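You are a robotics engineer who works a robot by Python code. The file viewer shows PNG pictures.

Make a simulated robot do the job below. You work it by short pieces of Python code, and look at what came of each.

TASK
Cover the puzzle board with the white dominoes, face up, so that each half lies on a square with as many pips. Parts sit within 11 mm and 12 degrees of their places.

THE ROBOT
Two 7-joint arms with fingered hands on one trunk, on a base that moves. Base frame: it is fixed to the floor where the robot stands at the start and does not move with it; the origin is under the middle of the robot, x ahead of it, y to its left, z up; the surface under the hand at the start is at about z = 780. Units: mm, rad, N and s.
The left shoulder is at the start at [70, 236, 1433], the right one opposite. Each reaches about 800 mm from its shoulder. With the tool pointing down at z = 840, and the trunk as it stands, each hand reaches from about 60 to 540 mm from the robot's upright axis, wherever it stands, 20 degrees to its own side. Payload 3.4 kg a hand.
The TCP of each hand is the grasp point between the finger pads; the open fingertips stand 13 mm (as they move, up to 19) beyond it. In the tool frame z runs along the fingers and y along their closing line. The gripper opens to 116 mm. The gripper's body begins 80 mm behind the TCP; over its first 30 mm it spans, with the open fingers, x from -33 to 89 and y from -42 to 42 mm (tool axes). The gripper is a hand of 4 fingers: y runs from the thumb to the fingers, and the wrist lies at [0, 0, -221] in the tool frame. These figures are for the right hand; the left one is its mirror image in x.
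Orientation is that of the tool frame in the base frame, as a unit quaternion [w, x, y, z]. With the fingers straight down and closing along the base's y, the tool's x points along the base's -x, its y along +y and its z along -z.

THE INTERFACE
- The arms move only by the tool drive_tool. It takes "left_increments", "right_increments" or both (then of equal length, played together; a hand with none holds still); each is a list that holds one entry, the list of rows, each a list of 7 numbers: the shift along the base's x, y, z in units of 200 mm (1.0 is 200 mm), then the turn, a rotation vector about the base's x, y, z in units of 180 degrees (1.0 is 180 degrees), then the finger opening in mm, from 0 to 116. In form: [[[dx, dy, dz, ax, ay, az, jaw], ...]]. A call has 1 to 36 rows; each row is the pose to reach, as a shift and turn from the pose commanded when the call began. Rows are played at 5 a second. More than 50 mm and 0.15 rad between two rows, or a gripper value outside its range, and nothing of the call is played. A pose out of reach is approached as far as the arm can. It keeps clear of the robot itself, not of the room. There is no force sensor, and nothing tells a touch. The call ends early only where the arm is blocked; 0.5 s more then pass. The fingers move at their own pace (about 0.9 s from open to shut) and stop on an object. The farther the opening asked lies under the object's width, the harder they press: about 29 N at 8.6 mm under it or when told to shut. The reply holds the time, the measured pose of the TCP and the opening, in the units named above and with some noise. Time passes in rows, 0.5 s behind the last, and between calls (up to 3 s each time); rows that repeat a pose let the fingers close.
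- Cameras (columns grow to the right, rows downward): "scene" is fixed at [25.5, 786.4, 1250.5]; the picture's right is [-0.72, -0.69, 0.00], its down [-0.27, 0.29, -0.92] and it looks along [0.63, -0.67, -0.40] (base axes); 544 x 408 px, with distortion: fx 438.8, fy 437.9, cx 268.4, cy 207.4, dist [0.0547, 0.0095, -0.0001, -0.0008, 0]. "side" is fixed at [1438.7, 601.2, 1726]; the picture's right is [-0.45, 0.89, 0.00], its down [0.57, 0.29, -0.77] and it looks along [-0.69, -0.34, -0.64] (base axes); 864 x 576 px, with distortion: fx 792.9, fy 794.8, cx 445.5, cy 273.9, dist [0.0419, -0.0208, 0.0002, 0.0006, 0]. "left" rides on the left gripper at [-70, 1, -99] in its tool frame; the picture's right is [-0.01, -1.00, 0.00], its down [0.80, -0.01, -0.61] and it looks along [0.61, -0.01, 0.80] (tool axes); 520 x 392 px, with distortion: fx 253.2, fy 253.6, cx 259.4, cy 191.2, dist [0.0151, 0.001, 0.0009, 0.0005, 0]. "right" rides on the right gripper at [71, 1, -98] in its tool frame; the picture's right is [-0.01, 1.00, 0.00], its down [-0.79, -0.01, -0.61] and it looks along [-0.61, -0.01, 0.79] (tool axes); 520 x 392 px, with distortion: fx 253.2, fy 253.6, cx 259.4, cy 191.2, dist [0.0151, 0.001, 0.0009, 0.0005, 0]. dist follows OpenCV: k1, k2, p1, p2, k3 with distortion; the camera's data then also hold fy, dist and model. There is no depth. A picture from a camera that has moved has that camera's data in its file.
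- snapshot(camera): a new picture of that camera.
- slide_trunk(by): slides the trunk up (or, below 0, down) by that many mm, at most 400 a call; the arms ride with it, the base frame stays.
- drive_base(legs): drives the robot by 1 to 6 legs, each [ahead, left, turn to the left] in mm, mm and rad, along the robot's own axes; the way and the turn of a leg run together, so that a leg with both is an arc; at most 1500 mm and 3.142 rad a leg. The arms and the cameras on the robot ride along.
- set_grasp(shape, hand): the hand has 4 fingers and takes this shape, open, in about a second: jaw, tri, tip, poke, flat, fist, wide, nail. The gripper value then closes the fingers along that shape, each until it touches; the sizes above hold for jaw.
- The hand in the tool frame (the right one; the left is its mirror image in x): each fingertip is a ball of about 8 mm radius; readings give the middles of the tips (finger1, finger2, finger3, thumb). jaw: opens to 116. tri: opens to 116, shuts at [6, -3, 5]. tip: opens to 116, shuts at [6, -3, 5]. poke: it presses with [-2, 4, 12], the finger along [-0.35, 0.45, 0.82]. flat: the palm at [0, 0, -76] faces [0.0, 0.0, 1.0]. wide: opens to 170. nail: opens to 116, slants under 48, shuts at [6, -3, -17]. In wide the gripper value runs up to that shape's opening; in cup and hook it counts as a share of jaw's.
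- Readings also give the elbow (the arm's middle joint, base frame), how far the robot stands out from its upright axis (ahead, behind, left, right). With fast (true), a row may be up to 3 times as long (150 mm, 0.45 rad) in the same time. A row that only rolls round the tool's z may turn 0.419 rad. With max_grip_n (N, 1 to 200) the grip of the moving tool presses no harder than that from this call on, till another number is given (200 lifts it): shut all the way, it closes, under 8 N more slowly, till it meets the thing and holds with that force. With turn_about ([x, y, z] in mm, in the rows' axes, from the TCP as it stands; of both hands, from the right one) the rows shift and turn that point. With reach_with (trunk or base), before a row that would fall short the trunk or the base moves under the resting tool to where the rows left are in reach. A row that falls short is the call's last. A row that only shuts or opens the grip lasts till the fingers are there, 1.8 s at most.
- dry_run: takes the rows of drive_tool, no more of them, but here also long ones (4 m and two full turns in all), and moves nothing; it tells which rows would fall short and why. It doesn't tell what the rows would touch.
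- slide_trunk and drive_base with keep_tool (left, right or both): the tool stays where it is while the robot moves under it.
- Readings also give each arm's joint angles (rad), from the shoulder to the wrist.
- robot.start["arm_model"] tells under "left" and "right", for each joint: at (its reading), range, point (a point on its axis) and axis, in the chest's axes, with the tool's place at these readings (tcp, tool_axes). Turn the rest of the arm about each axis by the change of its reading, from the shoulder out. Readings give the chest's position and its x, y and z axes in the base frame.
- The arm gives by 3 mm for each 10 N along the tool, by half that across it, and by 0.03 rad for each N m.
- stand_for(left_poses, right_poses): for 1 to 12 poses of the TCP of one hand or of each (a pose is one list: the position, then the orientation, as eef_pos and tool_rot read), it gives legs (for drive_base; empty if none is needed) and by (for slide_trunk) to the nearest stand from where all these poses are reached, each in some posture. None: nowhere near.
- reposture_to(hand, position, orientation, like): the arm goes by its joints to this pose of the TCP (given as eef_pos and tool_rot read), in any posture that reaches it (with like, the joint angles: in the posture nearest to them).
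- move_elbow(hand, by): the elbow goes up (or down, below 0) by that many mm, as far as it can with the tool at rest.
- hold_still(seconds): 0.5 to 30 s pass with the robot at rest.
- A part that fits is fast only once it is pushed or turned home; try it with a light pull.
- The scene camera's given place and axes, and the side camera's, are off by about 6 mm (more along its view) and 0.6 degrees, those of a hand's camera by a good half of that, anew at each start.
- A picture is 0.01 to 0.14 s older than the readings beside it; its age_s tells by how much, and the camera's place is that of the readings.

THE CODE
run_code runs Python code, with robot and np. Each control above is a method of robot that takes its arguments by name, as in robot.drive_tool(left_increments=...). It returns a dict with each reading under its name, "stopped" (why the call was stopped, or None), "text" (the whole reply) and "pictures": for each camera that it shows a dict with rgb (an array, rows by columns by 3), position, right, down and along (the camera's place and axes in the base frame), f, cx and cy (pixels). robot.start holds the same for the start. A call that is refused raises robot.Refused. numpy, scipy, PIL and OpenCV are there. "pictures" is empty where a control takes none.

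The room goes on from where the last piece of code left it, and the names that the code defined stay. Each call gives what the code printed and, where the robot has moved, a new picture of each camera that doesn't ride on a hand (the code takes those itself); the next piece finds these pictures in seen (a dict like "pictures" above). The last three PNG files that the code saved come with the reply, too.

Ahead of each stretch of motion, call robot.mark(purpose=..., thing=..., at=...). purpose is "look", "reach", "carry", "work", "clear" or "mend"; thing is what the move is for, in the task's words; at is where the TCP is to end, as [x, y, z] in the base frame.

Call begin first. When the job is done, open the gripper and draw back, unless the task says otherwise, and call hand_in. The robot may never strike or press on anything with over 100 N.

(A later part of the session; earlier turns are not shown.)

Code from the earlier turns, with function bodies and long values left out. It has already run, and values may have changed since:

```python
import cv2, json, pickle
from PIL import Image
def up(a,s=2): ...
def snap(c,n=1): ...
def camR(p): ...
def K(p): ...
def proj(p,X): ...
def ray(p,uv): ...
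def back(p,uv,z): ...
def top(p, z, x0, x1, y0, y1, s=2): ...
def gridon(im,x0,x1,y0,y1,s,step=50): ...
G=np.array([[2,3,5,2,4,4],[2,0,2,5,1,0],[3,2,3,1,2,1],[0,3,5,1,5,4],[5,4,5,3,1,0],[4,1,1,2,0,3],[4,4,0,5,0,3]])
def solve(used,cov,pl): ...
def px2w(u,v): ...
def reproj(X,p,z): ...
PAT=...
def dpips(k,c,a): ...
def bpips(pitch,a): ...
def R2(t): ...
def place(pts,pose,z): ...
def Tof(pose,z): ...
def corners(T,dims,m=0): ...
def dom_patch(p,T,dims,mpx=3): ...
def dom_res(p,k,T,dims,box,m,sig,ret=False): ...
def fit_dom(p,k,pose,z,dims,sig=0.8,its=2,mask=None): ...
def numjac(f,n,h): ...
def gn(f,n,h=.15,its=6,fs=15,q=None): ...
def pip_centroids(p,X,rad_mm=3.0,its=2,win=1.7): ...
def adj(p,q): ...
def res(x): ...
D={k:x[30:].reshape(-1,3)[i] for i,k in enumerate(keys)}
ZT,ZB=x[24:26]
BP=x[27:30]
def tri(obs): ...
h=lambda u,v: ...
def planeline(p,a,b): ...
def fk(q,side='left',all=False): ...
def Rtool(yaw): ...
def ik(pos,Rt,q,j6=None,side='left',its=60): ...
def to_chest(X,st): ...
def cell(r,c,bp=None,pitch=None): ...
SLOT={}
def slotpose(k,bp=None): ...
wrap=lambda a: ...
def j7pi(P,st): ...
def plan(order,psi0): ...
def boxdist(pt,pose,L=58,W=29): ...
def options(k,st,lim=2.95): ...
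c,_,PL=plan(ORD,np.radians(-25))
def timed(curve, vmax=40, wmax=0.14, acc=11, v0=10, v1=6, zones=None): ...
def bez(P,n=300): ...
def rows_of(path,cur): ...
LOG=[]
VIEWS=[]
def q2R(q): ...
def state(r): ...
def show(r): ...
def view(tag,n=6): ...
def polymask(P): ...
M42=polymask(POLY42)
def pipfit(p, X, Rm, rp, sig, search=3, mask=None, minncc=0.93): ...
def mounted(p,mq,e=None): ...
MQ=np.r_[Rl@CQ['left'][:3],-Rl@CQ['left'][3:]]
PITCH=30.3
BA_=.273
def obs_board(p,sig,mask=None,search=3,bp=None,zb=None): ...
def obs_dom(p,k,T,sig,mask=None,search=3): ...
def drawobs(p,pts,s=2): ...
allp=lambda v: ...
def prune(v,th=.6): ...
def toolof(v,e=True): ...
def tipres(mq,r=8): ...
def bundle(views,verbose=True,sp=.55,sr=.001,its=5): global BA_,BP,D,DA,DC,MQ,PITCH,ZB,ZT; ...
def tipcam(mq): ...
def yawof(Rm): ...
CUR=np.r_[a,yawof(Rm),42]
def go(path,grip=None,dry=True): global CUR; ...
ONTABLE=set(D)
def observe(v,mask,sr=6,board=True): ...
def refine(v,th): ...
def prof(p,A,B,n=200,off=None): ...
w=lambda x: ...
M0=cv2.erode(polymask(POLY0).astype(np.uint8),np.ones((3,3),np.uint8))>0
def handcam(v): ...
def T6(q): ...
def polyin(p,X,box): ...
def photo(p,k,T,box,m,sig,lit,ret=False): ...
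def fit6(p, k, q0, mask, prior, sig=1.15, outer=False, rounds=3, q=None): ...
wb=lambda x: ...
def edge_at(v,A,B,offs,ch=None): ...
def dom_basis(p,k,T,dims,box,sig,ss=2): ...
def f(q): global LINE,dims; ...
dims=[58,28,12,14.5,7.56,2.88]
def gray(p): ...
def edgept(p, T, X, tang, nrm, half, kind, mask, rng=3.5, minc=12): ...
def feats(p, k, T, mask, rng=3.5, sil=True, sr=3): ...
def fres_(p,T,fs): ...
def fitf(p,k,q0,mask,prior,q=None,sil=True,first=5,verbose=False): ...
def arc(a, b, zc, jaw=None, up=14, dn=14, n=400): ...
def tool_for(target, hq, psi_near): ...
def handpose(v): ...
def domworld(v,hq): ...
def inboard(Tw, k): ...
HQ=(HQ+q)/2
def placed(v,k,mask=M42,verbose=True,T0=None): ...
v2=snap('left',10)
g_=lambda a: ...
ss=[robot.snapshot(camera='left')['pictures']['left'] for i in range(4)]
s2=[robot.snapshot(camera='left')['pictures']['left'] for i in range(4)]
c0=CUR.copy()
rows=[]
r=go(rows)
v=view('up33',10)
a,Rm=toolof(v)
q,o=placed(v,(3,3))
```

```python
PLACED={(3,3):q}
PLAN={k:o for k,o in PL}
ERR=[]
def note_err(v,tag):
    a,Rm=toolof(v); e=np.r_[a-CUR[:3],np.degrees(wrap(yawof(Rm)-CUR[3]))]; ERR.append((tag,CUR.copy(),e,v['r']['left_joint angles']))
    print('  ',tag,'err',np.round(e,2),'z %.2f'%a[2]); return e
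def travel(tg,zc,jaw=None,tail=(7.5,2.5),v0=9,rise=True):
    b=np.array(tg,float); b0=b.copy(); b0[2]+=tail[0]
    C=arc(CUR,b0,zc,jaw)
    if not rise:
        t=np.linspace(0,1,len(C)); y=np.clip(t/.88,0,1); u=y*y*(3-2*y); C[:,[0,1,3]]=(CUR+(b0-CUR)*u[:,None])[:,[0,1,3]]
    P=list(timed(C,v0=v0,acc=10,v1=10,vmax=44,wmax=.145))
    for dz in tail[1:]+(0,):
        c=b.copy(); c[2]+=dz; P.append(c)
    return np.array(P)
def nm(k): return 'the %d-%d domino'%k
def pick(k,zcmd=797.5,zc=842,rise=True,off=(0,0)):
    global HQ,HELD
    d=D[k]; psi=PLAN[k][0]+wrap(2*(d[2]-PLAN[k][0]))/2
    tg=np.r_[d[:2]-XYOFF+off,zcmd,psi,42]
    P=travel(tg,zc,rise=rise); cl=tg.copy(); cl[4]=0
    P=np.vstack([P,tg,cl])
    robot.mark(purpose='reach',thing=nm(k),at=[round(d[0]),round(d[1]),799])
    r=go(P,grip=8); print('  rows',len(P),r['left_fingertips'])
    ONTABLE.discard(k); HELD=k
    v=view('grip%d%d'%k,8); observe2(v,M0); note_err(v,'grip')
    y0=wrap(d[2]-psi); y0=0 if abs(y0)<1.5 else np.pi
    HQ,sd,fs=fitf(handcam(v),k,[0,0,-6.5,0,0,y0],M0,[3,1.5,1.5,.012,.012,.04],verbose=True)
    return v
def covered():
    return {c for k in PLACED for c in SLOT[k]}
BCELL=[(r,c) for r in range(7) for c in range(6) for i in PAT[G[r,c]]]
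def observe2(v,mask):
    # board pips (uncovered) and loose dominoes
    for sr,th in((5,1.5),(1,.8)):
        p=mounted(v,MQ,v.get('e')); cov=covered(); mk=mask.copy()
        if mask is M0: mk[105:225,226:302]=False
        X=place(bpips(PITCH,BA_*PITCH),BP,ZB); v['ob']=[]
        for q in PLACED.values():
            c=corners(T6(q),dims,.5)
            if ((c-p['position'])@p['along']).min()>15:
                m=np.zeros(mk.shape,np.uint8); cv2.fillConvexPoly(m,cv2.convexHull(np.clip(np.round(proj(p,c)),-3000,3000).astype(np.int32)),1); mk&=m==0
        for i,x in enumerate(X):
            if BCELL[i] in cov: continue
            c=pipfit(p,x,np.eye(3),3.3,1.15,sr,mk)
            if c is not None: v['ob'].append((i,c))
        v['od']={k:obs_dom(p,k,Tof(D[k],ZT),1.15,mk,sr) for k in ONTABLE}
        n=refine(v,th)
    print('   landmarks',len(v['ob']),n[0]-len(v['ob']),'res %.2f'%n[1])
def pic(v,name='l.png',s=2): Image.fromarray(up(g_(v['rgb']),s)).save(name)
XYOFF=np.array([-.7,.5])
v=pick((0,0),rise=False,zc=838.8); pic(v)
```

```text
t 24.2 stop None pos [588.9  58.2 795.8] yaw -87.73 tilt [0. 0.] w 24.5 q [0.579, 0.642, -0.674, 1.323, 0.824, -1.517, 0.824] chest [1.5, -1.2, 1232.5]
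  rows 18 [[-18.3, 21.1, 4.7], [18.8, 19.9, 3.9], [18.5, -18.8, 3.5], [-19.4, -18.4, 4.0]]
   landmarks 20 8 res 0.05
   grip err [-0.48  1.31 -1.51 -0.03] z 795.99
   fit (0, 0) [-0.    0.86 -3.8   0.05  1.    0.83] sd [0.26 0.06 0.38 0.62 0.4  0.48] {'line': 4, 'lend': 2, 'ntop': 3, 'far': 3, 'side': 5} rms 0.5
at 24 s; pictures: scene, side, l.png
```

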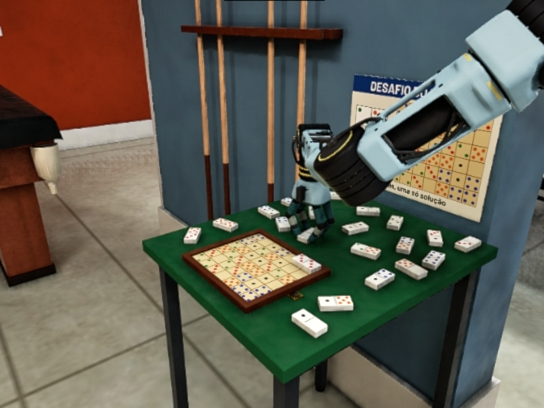

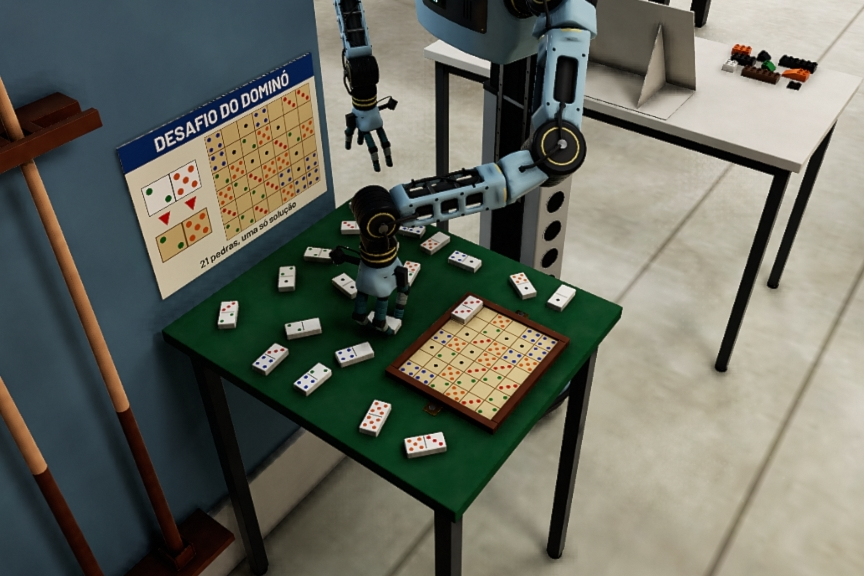

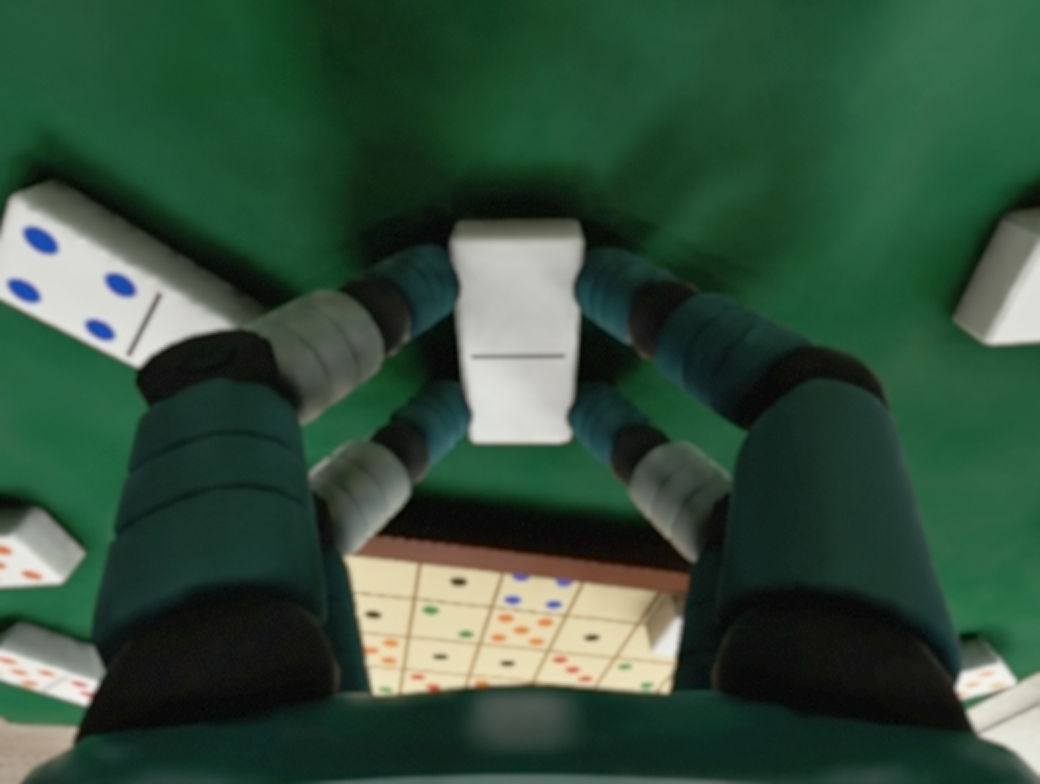

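```python
def ext(q):
    c=(corners(T6(q),dims)[:4,:2]-BP[:2])@R2(BP[2]); return np.array([c.min(0),c.max(0)])
def nomext(k):
    cs=np.array([[(3-r)*30,(2.5-c)*30] for r,c in SLOT[k]]); return np.array([cs.min(0)-14,cs.max(0)+14])
def window(k):
    # free play of the domino's offset (zero gap) along u and v: lower and upper bounds, and what bounds it
    e=nomext(k); lo=np.array([-105.1,-90.1])-e[0]; hi=np.array([105.1,90.1])-e[1]; wl=['rim','rim'];wh=['rim','rim']
    for j,q in PLACED.items():
        n=nomext(j); m=ext(q)
        for a in(0,1):
            b=1-a
            if min(e[1,b],n[1,b])-max(e[0,b],n[0,b])>5:
                if n[1,a]<=e[0,a] and m[1,a]-e[0,a]>lo[a]: lo[a]=m[1,a]-e[0,a]; wl[a]=j
                if n[0,a]>=e[1,a] and m[0,a]-e[1,a]<hi[a]: hi[a]=m[0,a]-e[1,a]; wh[a]=j
    return lo,hi,wl,wh
def aim(k,g=1.7,gr=1.3):
    lo,hi,wl,wh=window(k); o=np.zeros(2)
    for a in(0,1):
        if lo[a]<-12: o[a]=min(-.5,hi[a]-2.2)
        elif hi[a]-lo[a]<12: o[a]=lo[a]+(hi[a]-lo[a])*(.42 if wh[a]=='rim' else .5)
        else: o[a]=max(lo[a]+(gr if wl[a]=='rim' else g),-3)
    return o
def slotfor(k,o,near):
    sp=slotpose(k); sp[:2]+=R2(BP[2])@o
    if k[0]==k[1]: sp[2]=near+wrap(2*(sp[2]-near))/2
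    return sp
NT=12.5  # a laid domino's top over the board
def measure(tag):
    global HQ
    k=HELD; v=view(tag+'%d%d'%k,8); observe2(v,M0); note_err(v,tag)
    q,sd,fs=fitf(handcam(v),k,HQ,M0,[.25,.25,.4,.006,.006,.006],first=3,sil=False,verbose=True)
    o=inboard(domworld(v,q),k); lo,hi,wl,wh=window(k)
    print('   offset',np.round(o,2),'window',np.round(lo,1),np.round(hi,1),wl,wh,'aim',np.round(aim(k),2))
    v['hq']=q; v['o']=o; return v
def carry(zc=None,clear=3.5):
    k=HELD; psi=PLAN[k][1]; sp=slotfor(k,aim(k),psi+HQ[5]); t=tool_for(sp,HQ,psi)
    z=ZB+NT+clear+NT-HQ[2]
    tg=np.r_[t[:2]-XYOFF,z,t[2],0]
    P=travel(tg,zc or z+20,jaw=0,v0=7)
    robot.mark(purpose='carry',thing=nm(k),at=[round(t[0]),round(t[1]),816])
    r=go(P); print('  rows',len(P),r['left_fingertips'])
    return measure('hover')
v=carry(); pic(v)
```

```text
t 27.8 stop None pos [506.4 205.  820.5] yaw -9.76 tilt [-0.22  0.13] w 24.1 q [-0.161, 1.005, -0.087, 1.859, 0.96, -1.503, 2.131] chest [1.2, -0.2, 1232.4]
  rows 16 [[-18.3, 21.1, 4.7], [18.8, 19.9, 3.9], [18.5, -18.8, 3.5], [-19.4, -18.4, 4.0]]
   landmarks 24 10 res 0.09
   hover err [-1.83  0.73 -0.37  0.14] z 821.51
   fit (0, 0) [-0.09  0.98 -4.13  0.12  0.7   0.96] sd [0.18 0.1  0.26 0.32 0.39 0.28] {'line': 4, 'lend': 2, 'ntop': 3} rms 0.8
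   offset [-1.16 -1.    0.27 27.81  0.94 -0.23] window [-1.1 -2.9] [151.1 121.1] ['rim', (3, 3)] ['rim', 'rim'] aim [ 0.2 -1.2]
at 28 s; pictures: scene, side, l.png
```

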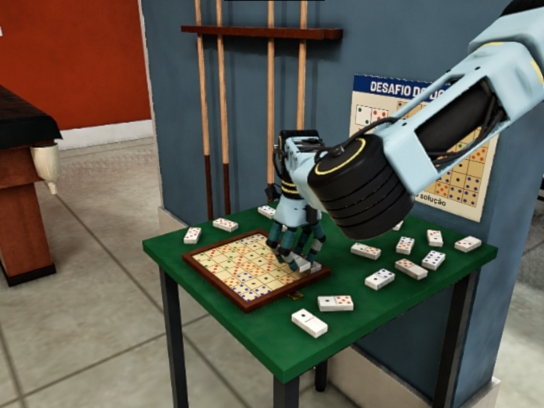

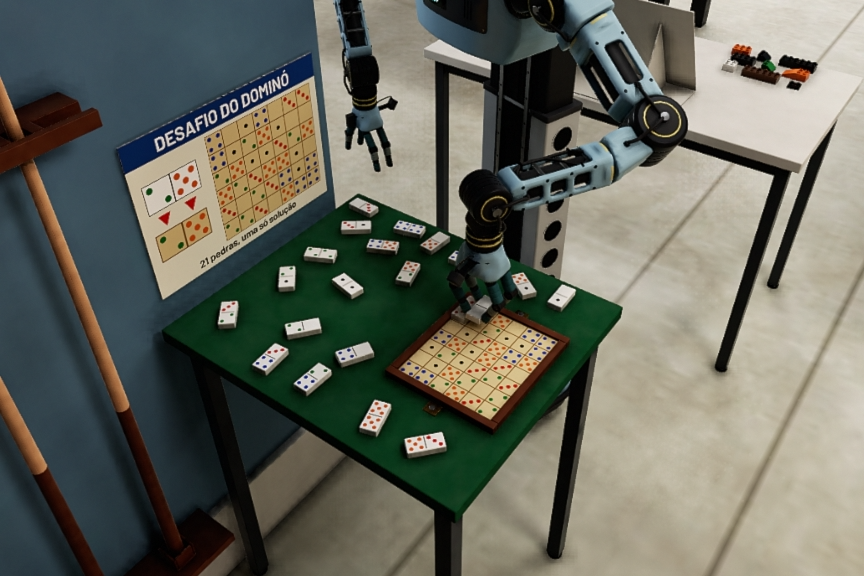

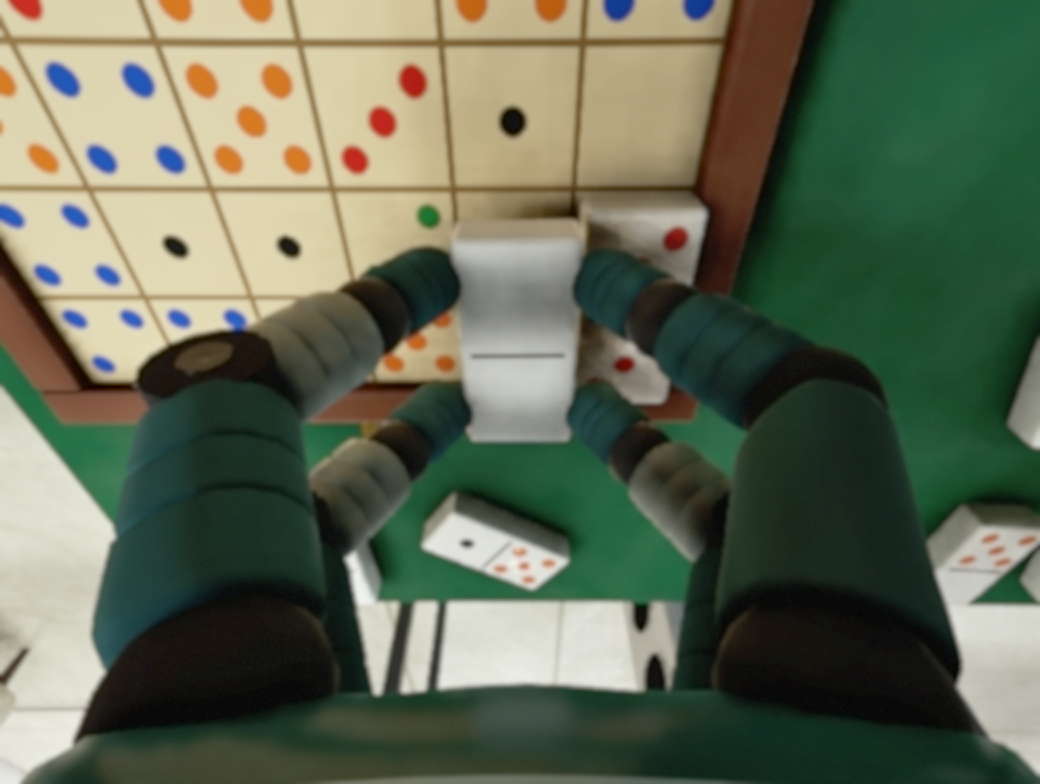

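```python
def under_tips(k):
    # highest thing under the fingertips (open or closed) at the place
    sp=slotpose(k); tips=place([(a,b) for a in(-19,19) for b in(-29,-21,21,29)],sp,0)[:,:2]; z=ZB
    for t in tips:
        for q in PLACED.values():
            d=boxdist(t,np.r_[q[:2],q[5]],58,28)
            if d<8: z=max(z,ZB+NT-8+np.sqrt(64-d*d))
        l=np.abs(R2(-BP[2])@(t-BP[:2])); d=min(105-l[0],90-l[1])
        if d<8: z=max(z,ZB+4.7-8+np.sqrt(64-max(d,0)**2))
    return z
def release_z(k,hq,margin=1.3):
    return max(under_tips(k)+13+margin,ZB+NT+.4-hq[2])
def lower(v,o=None,dz=0):
    k=HELD; o=aim(k) if o is None else o; a,_=toolof(v); zr=release_z(k,v['hq'])+dz
    tg=CUR.copy(); dy=-np.radians(v['o'][2]); tg[:2]+=R2(BP[2])@(o-v['o'][:2]); tg[3]+=dy; D_=a[2]-zr; tg[2]-=D_
    n=max(1,int(np.ceil(D_/3.5))); P=[]
    for i in range(1,n+1):
        c=tg.copy(); c[2]+=D_*(1-i/n)**1.3; P.append(c)
    print('  lower by %.1f to %.1f'%(D_,zr)); r=go(P)
    return measure('down')
v=lower(v); pic(v)
```

```text
lower by 5.1 to 816.4
t 28.6 stop None pos [508.5 205.2 816.5] yaw -10.10 tilt [-0.1   0.12] w 24.1 q [-0.147, 0.997, -0.103, 1.841, 0.951, -1.496, 2.117] chest [1.3, -0.2, 1232.5]
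   landmarks 22 10 res 0.09
   down err [-1.58  0.32 -0.08  0.01] z 816.65
   fit (0, 0) [-0.08  0.98 -4.12  0.12  0.72  0.94] sd [0.17 0.1  0.26 0.32 0.38 0.27] {'line': 4, 'lend': 2, 'ntop': 3} rms 0.5
   offset [ 0.53 -1.55 -0.14 22.97  0.96 -0.23] window [-1.1 -2.9] [151.1 121.1] ['rim', (3, 3)] ['rim', 'rim'] aim [ 0.2 -1.2]
at 29 s; pictures: scene, side, l.png
```

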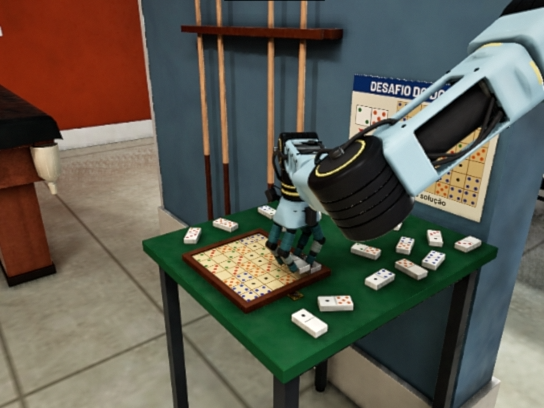

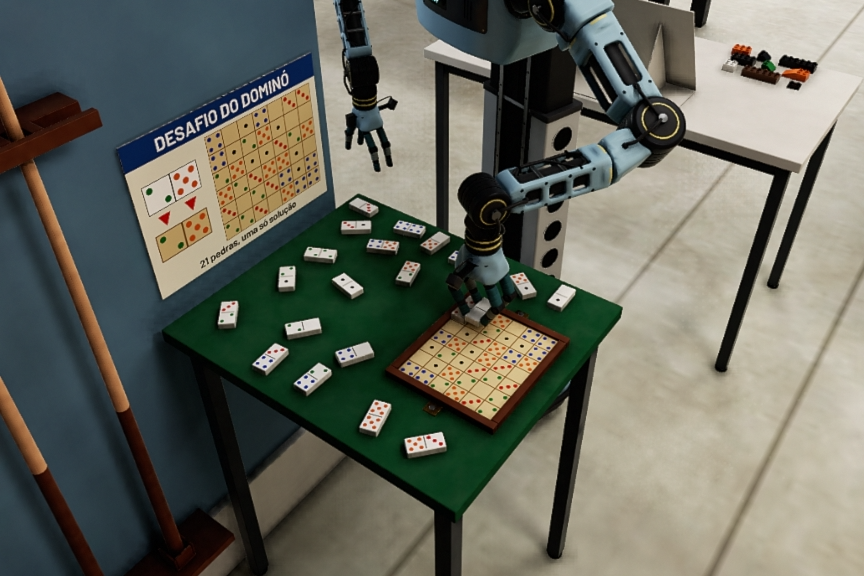

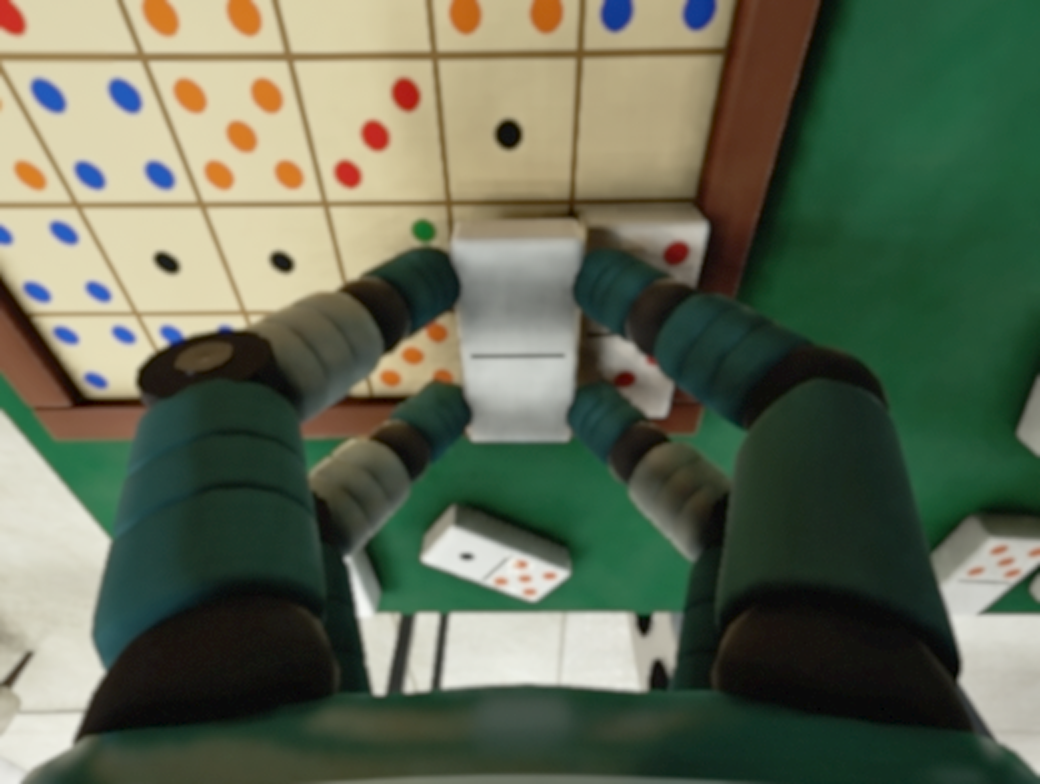

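```python
def fit_placed(v,k,mask=M42,q=None,verbose=True):
    p=mounted(v,MQ,v['e']); sp=slotpose(k)
    q0=np.r_[sp[:2],ZB+NT,0,0,sp[2]] if q is None else np.r_[q[:2],ZB+NT,0,0,q[5]]
    return fitf(p,k,q0,mask,[3,3,1,.03,.03,.05],sil=False,verbose=verbose,first=4)
def release(v):
    k=HELD; Tw=domworld(v,v['hq']); qq=np.r_[Tw[1],0,0,np.arctan2(Tw[0][1,0],Tw[0][0,0])]
    op=CUR.copy(); op[4]=42
    robot.mark(purpose='clear',thing=nm(k),at=CUR[:3].round().tolist())
    r=go([op],dry=False); print('  ',r['left_fingertips'])
    PLACED[k]=np.r_[qq[:2],ZB+NT,0,0,qq[5]]
    v=view('rel%d%d'%k,8); observe2(v,M42); note_err(v,'rel')
    q,sd,fs=fit_placed(v,k,q=qq)
    o=inboard(T6(q),k); print('   LAID',k,np.round(o,2))
    p=mounted(v,MQ,v['e'])
    if abs(o[3]-NT)<1.2 and np.abs(o[4:]).max()<2.5:
        q,sd,fs=fitf(p,k,np.r_[q[:2],ZB+NT,0,0,q[5]],M42,[3,3,.1,.001,.001,.05],sil=False,first=2.5); print('   flat',np.round(inboard(T6(q),k),2))
    else: print('   !!! NOT FLAT')
    PLACED[k]=q; return v
v=release(v); pic(v)
```

```text
t 30.1 stop None pos [508.3 205.3 816.2] yaw -10.21 tilt [-0.1   0.12] w 35.6 q [-0.147, 0.997, -0.103, 1.84, 0.951, -1.494, 2.115] chest [1.2, -0.4, 1232.4]
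   [[-18.7, 21.2, 3.5], [19.0, 20.5, 3.3], [19.0, -21.0, 3.1], [-19.0, -25.8, 3.9]]
   landmarks 23 9 res 0.11
   rel err [-1.67  0.39 -0.35 -0.13] z 816.39
   LAID (0, 0) [ 0.63 -1.58 -0.14 12.5   0.    0.  ]
   flat [ 0.63 -1.58 -0.14 12.5   0.    0.  ]
at 30 s; pictures: scene, side, l.png
```

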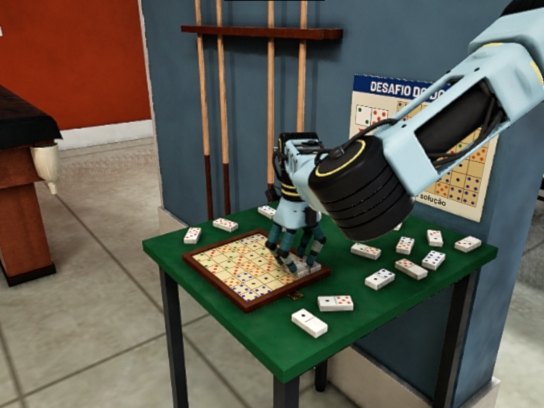

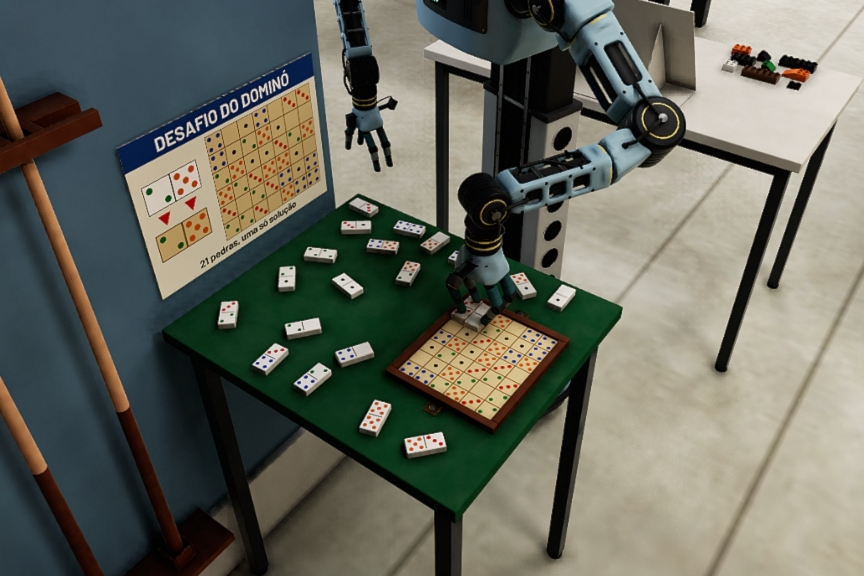

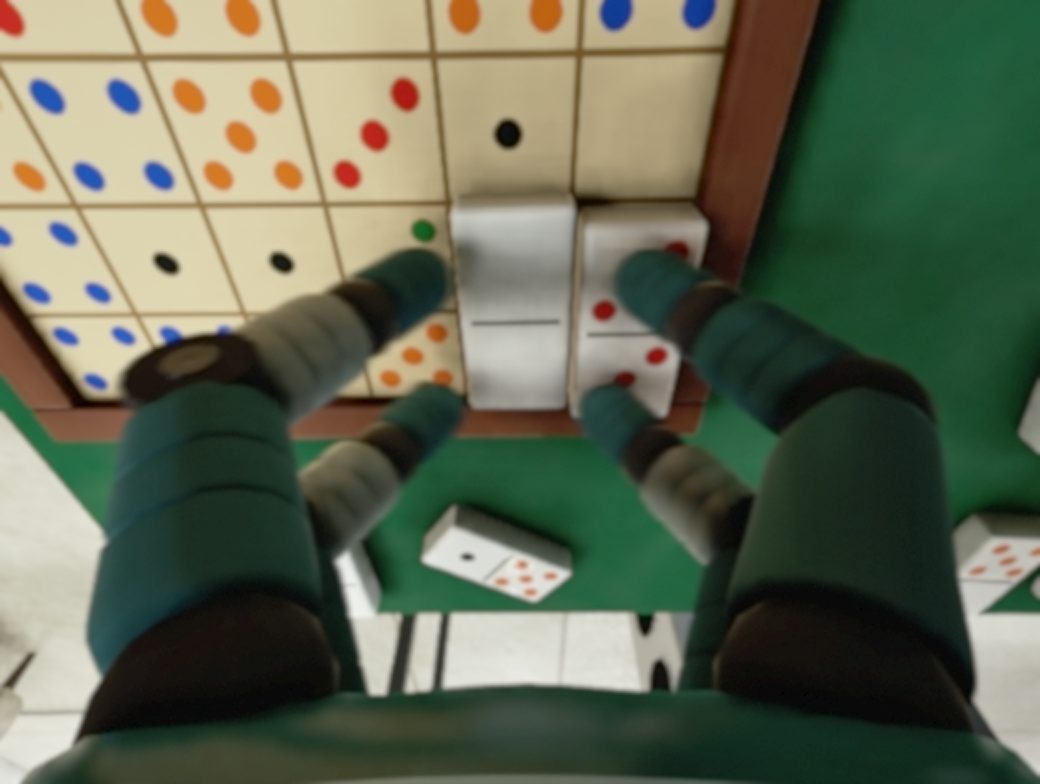

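```python
ss=[robot.snapshot(camera='left')['pictures']['left'] for i in range(3)]
v=view('rel00b',8); observe2(v,M42)
Image.fromarray(np.vstack([up(g_(s['rgb'][85:240,150:380]),4) for s in (VIEWS[-2],v)])).save('a.png')
def fit_placed(v,k,mask=M42,q=None,verbose=True):
    p=mounted(v,MQ,v['e']); gray(p); sp=slotpose(k)
    q0=np.r_[sp[:2],ZB+NT,0,0,sp[2]] if q is None else np.r_[q[:2],ZB+NT,0,0,q[5]]
    best=None
    for du in(0,2.5,-2.5,5):
        for dv in(0,2.5,-2.5):
            qs=q0.copy(); qs[:2]+=R2(BP[2])@[du,dv]
            q,sd,fs=fitf(p,k,q0,mask,[5,5,1,.03,.03,.06],sil=False,first=3,q=qs)
            if sd is None: continue
            n=(np.abs(fres_(p,T6(q),fs))/np.array([f[4] for f in fs])<3).sum()
            if best is None or n>best[0]: best=(n,q)
            if n>=7+1.4*(k[0]+k[1]): break
        else: continue
        break
    if best is None: return q0,None,[]
    return fitf(p,k,q0,mask,[5,5,1,.03,.03,.06],sil=False,first=2,q=best[1],verbose=verbose)
q,sd,fs=fit_placed(v,(0,0),q=PLACED[(0,0)]); print(np.round(inboard(T6(q),(0,0)),2))
```

```text
landmarks 23 9 res 0.08
   fit (0, 0) [511.55 206.03 801.93  -0.3    0.21  -8.  ] sd [0.37 0.13 0.63 1.56 1.05 0.95] {'line': 4, 'lend': 2, 'ntop': 3} rms 0.3
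[ 3.62 -0.99  0.98 12.36  0.16  0.33]
at 30 s; pictures: a.png
```

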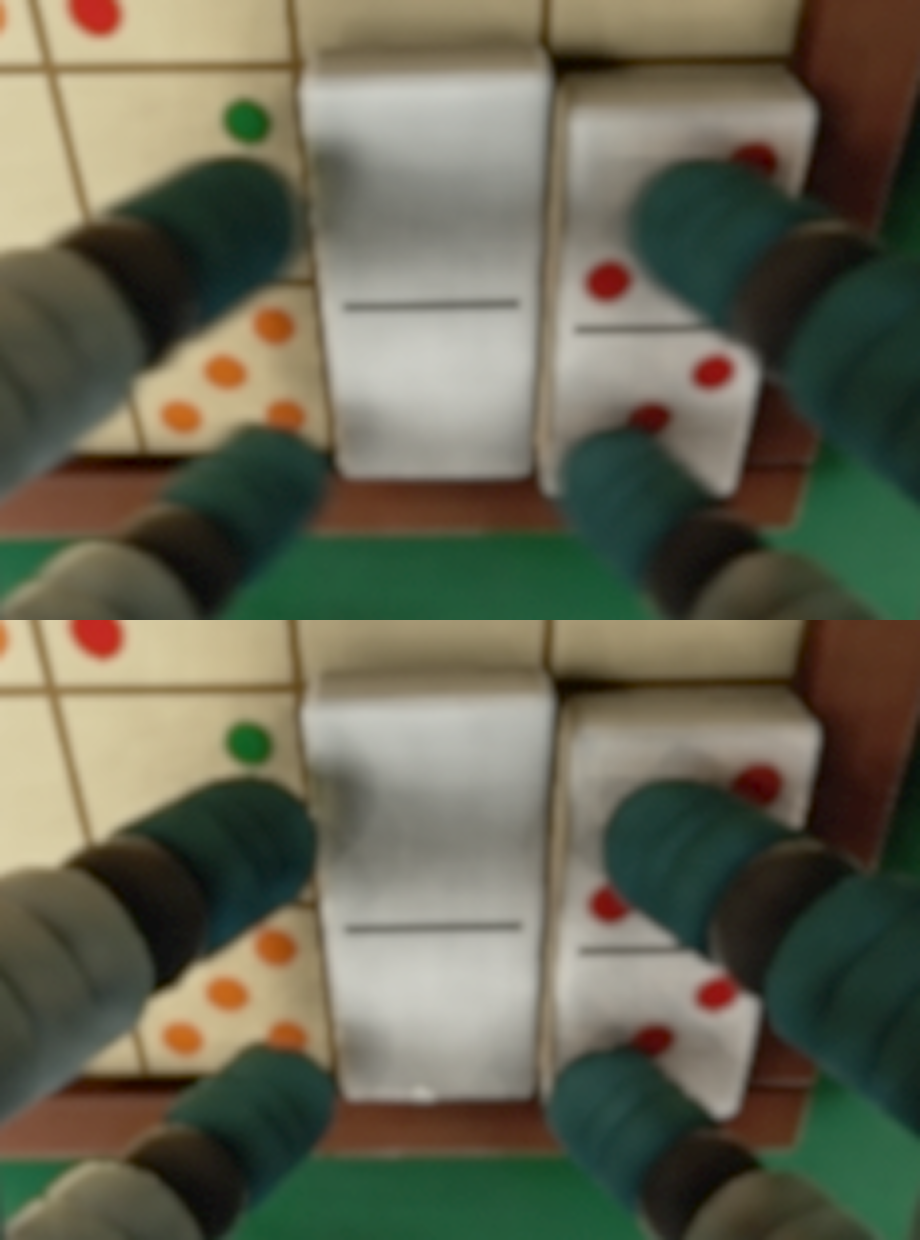

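```python
PLACED[(0,0)]=np.r_[q[:2],ZB+NT,0,0,q[5]]
def fingercols(rgb):
    I=rgb.astype(float); t=(I[...,2]>I[...,0]+8)&(I[...,1]<1.5*I[...,2]+3); o=[]
    for row in(141,201):
        a=t[row-2:row+3].mean(0)>.5
        l=[u for u in range(190,258) if a[u]]; r=[u for u in range(262,330) if a[u]]
        o+=[max(l) if l else -1,min(r) if r else -1]
    return o
print('free 42',fingercols(VIEWS[3]['rgb']),'now',fingercols(v['rgb']))
r=robot.hold_still(seconds=.5); LOG.append(r); show(r); print(r['left_fingertips'])
for i in range(40):
    s=robot.snapshot(camera='left')['pictures']['left']; print(fingercols(s['rgb']),s['age_s'],end=' ')
```

```text
free 42 [213, 308, 199, 300] now [-1, 302, 231, 290]
t 30.9 stop None pos [508.4 205.5 816.6] yaw -10.21 tilt [-0.1   0.12] w 42.5 q [-0.147, 0.997, -0.103, 1.84, 0.951, -1.496, 2.115] chest [1.1, -0.2, 1232.4]
[[-19.3, 29.1, 4.1], [19.2, 28.7, 3.9], [19.0, -28.1, 5.1], [-19.6, -29.9, 5.5]]
[-1, 312, 216, 301] 0.068 [-1, 312, -1, 301] 0.068 [-1, 312, -1, 301] 0.068 [-1, 313, -1, 301] 0.068 [209, 312, 217, 301] 0.068 [209, 312, 217, 301] 0.068 [-1, 312, -1, 301] 0.068 [-1, 312, -1, 301] 0.068 [-1, 312, -1, 301] 0.068 [-1, 312, 216, 301] 0.068 [-1, 312, -1, 301] 0.068 [-1, 312, 217, 301] 0.068 [-1, 312, -1, 301] 0.068 [209, 312, -1, 301] 0.068 [-1, 312, -1, 301] 0.068 [-1, 312, 217, 301] 0.068 [-1, 312, 217, 301] 0.068 [-1, 312, 217, 301] 0.068 [208, 312, -1, 301] 0.068 [209, 312, -1, 301] 0.068 [-1, 312, 217, 301] 0.068 [-1, 312, 215, 301] 0.068 [209, 312, 216, 301] 0.068 [209, 312, 217, 301] 0.068 [-1, 312, 215, 301] 0.068 [-1, 312, -1, 301] 0.068 [209, 312, -1, 301] 0.068 [-1, 312, 217, 301] 0.068 [-1, 312, 217, 301] 0.068 [-1, 312, -1, 301] 0.068 [208, 312, -1, 301] 0.068 [-1, 312, -1, 301] 0.068 [209, 312, 216, 301] 0.068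 [-1, 312, 216, 301] 0.068 [-1, 312, -1, 301] 0.068 [-1, 312, -1, 301] 0.068 [-1, 312, -1, 301] 0.068 [-1, 312, -1, 301] 0.068 [-1, 312, 217, 301] 0.068 [209, 312, -1, 301] 0.068
at 31 s; pictures: scene, side
```

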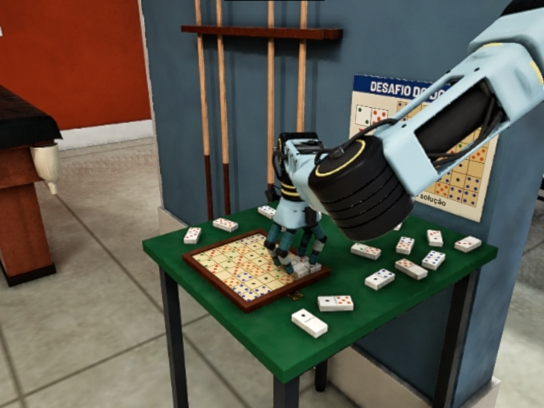

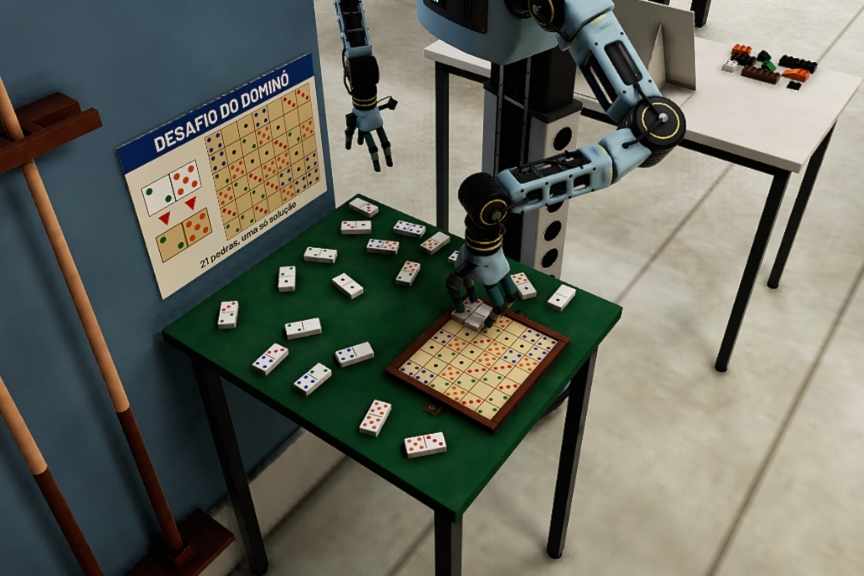

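```python
def reach(k,zcmd=800.5,zc=845,rise=True):
    d=D[k]; psi=PLAN[k][0]+wrap(2*(d[2]-PLAN[k][0]))/2
    tg=np.r_[d[:2]-XYOFF,zcmd,psi,42]
    P=travel(tg,zc,rise=rise)
    robot.mark(purpose='reach',thing=nm(k),at=[round(d[0]),round(d[1]),799])
    r=go(P); print('  rows',len(P))
    ONTABLE.discard(k)
    v=view('at%d%d'%k,8); observe2(v,M42); note_err(v,'at')
    y0=wrap(d[2]-psi); y0=0 if abs(y0)<1.5 else np.pi
    a,Rm=toolof(v); x0=R2(-psi)@(d[:2]-a[:2])
    q,sd,fs=fitf(handcam(v),k,[x0[0],x0[1],ZT-a[2],0,0,y0],M42,[2,2,.4,.003,.003,.04],verbose=True)
    v['hq']=q; return v
def close(v,k,ztop=-7.0,w=24.5,grip=200):
    global HQ,HELD
    q=v['hq']; tg=CUR.copy(); tg[2]+=q[2]-ztop
    if abs(q[1])>1: tg[:2]+=R2(CUR[3])@[0,q[1]]
    if abs(q[0])>1.5: tg[:2]+=R2(CUR[3])@[q[0],0]
    a=tg.copy(); a[4]=35; b=tg.copy(); b[4]=w
    r=go([a,b],grip=grip,dry=False); print('  ',r['left_fingertips']); HELD=k
    v=view('grip%d%d'%k,8); observe2(v,M0); note_err(v,'grip')
    HQ,sd,fs=fitf(handcam(v),k,[q[0] if abs(q[0])<=1.5 else 0,0,ZT-toolof(v)[0][2],0,0,np.round(q[5]/np.pi)*np.pi],M0,[2,1.5,.5,.008,.008,.04],verbose=True)
    return v
v=reach((0,5)); pic(v)
```

```text
t 33.6 stop None pos [348.6  34.9 800.2] yaw -12.97 tilt [0.17 0.44] w 42.2 q [-0.044, 0.672, -0.62, 2.185, 0.501, -1.703, 2.613] chest [0.3, -1.7, 1233.8]
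  rows 12
   landmarks 0 5 res 0.06
   at err [-1.15  0.76  0.28  0.09] z 800.78
   fit (0, 5) [ 0.59 -0.06 -8.23  0.   -0.14 -0.48] sd [0.13 0.04 0.2  0.16 0.18 0.15] {'pip': 10, 'line': 4, 'lend': 2, 'ntop': 3, 'far': 3, 'side': 10} rms 1.3
at 34 s; pictures: scene, side, l.png
```

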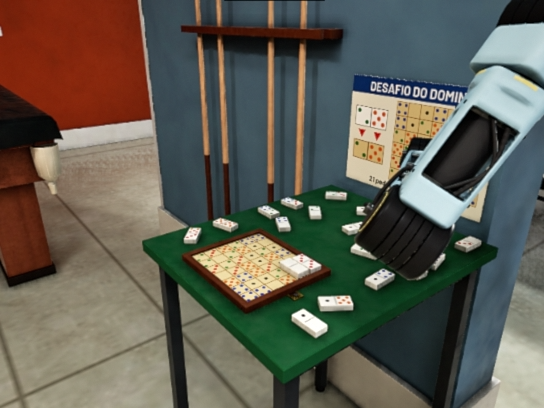

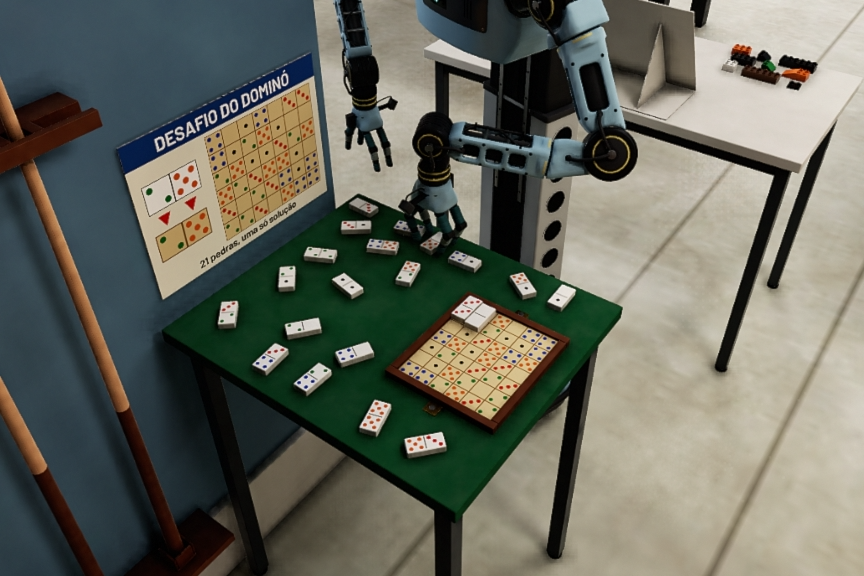

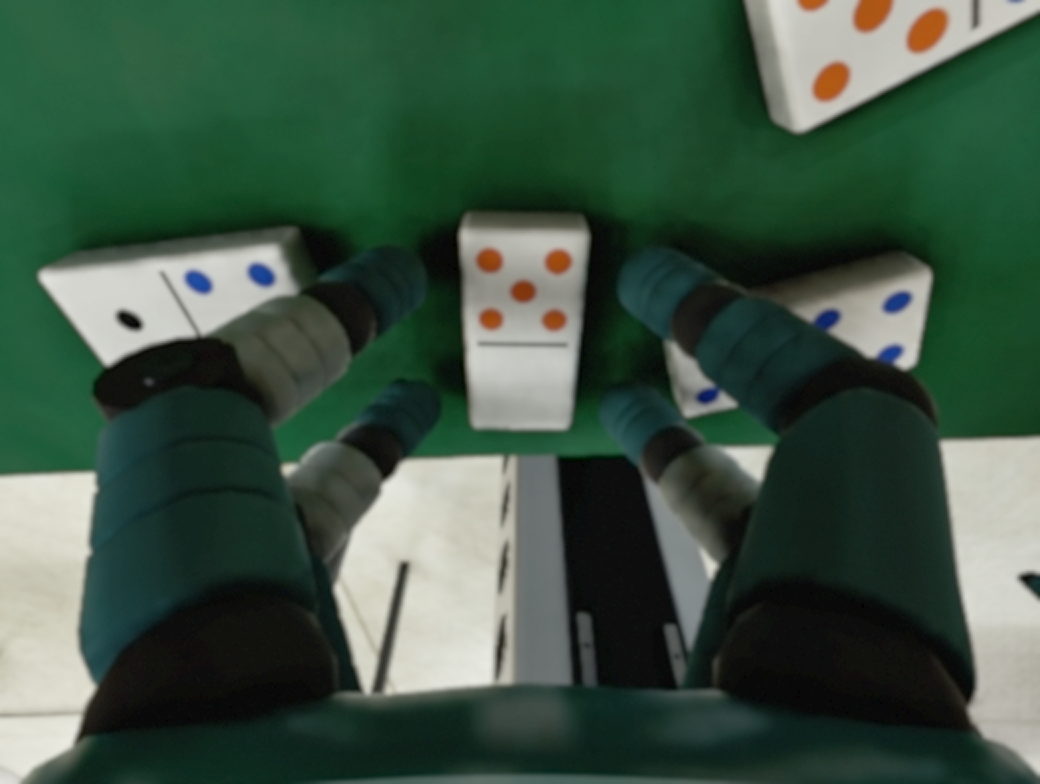

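```python
v=close(v,(0,5),ztop=-6.8); pic(v)
```

```text
t 35.1 stop None pos [348.9  33.8 798.7] yaw -12.97 tilt [0.28 0.43] w 25.3 q [-0.044, 0.668, -0.621, 2.178, 0.497, -1.696, 2.611] chest [0.2, -1.7, 1233.8]
   [[-19.5, 19.9, 3.5], [19.3, 18.9, 4.0], [18.8, -20.9, 4.2], [-19.1, -20.2, 3.9]]
   landmarks 0 6 res 0.06
   grip err [-0.82  0.17 -0.7   0.09] z 798.37
   fit (0, 5) [ 0.31  0.08 -5.53 -0.19  0.02  0.11] sd [0.17 0.05 0.27 0.37 0.27 0.19] {'pip': 8, 'line': 4, 'lend': 2, 'ntop': 3, 'far': 3, 'side': 6} rms 1.7
at 35 s; pictures: scene, side, l.png
```

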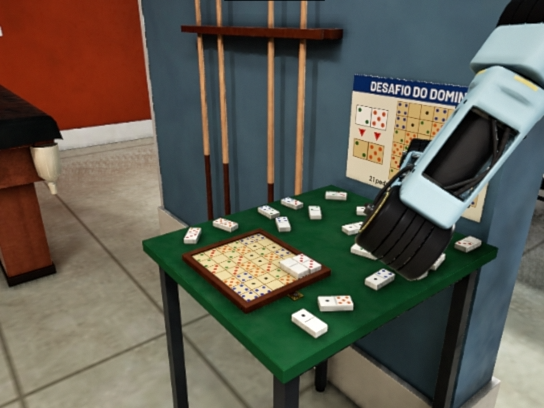

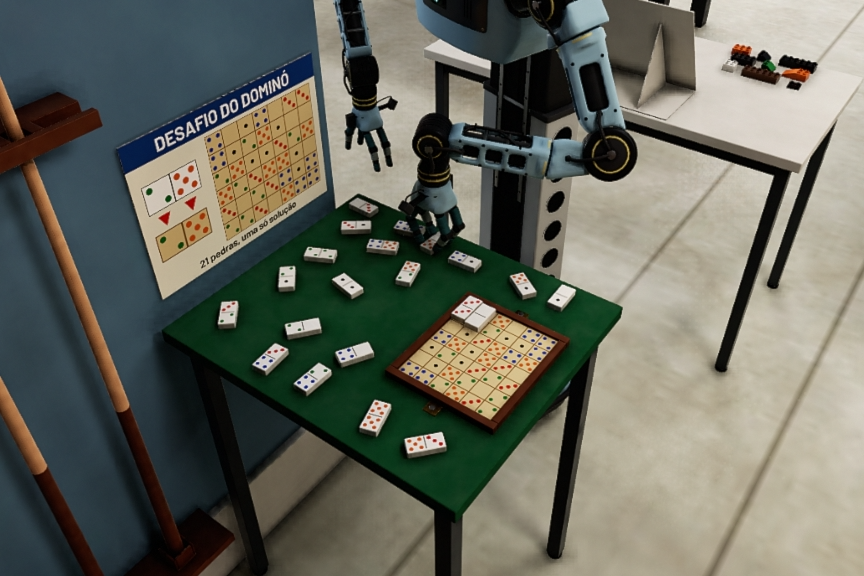

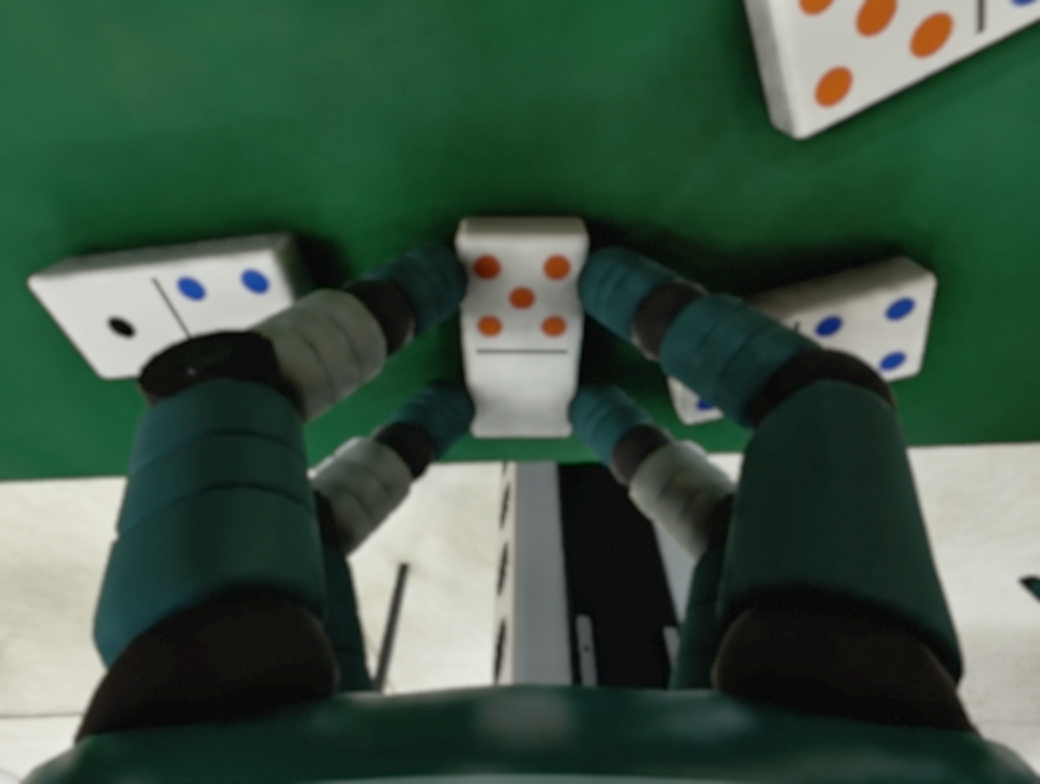

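```python
def carry(zc=None,clear=3.5,o=None):
    k=HELD; psi=PLAN[k][1]; sp=slotfor(k,aim(k) if o is None else o,psi+HQ[5]); t=tool_for(sp,HQ,psi)
    z=ZB+NT+clear+NT-HQ[2]
    tg=np.r_[t[:2]-XYOFF,z,t[2],CUR[4]]
    P=travel(tg,zc or z+20,jaw=CUR[4],v0=7)
    robot.mark(purpose='carry',thing=nm(k),at=[round(t[0]),round(t[1]),round(release_z(k,HQ))])
    r=go(P); print('  rows',len(P),r['left_fingertips'])
    return measure('hover')
XYOFF=np.array([-1.1,.6])
v=carry(); pic(v,'h.png')
if np.abs(v['hq']-HQ)[:3].max()<1:
    v=lower(v); pic(v)
```

```text
t 39.1 stop None pos [500.1 253.6 822. ] yaw -98.92 tilt [0. 0.] w 25.6 q [-0.346, 1.487, -0.204, 1.864, 1.311, -1.072, 0.637] chest [1.2, -1.0, 1232.8]
  rows 17 [[-19.5, 19.9, 3.5], [19.7, 20.5, 3.9], [18.8, -20.9, 4.2], [-19.1, -20.2, 3.9]]
   landmarks 24 2 res 0.13
   hover err [-0.5   1.05 -0.5   0.09] z 823.09
   fit (0, 5) [-1.41  0.67 -5.16 -0.19 -0.04 -0.05] sd [0.26 0.14 0.53 0.34 0.35 0.35] {'pip': 2, 'lend': 1} rms 0.9
   offset [ 1.31  1.47 -0.07 28.37  0.18  0.12] window [-1.1 -2.5] [181.1  61.1] ['rim', (0, 0)] ['rim', 'rim'] aim [ 0.2  -0.78]
at 39 s; pictures: scene, side, h.png
```

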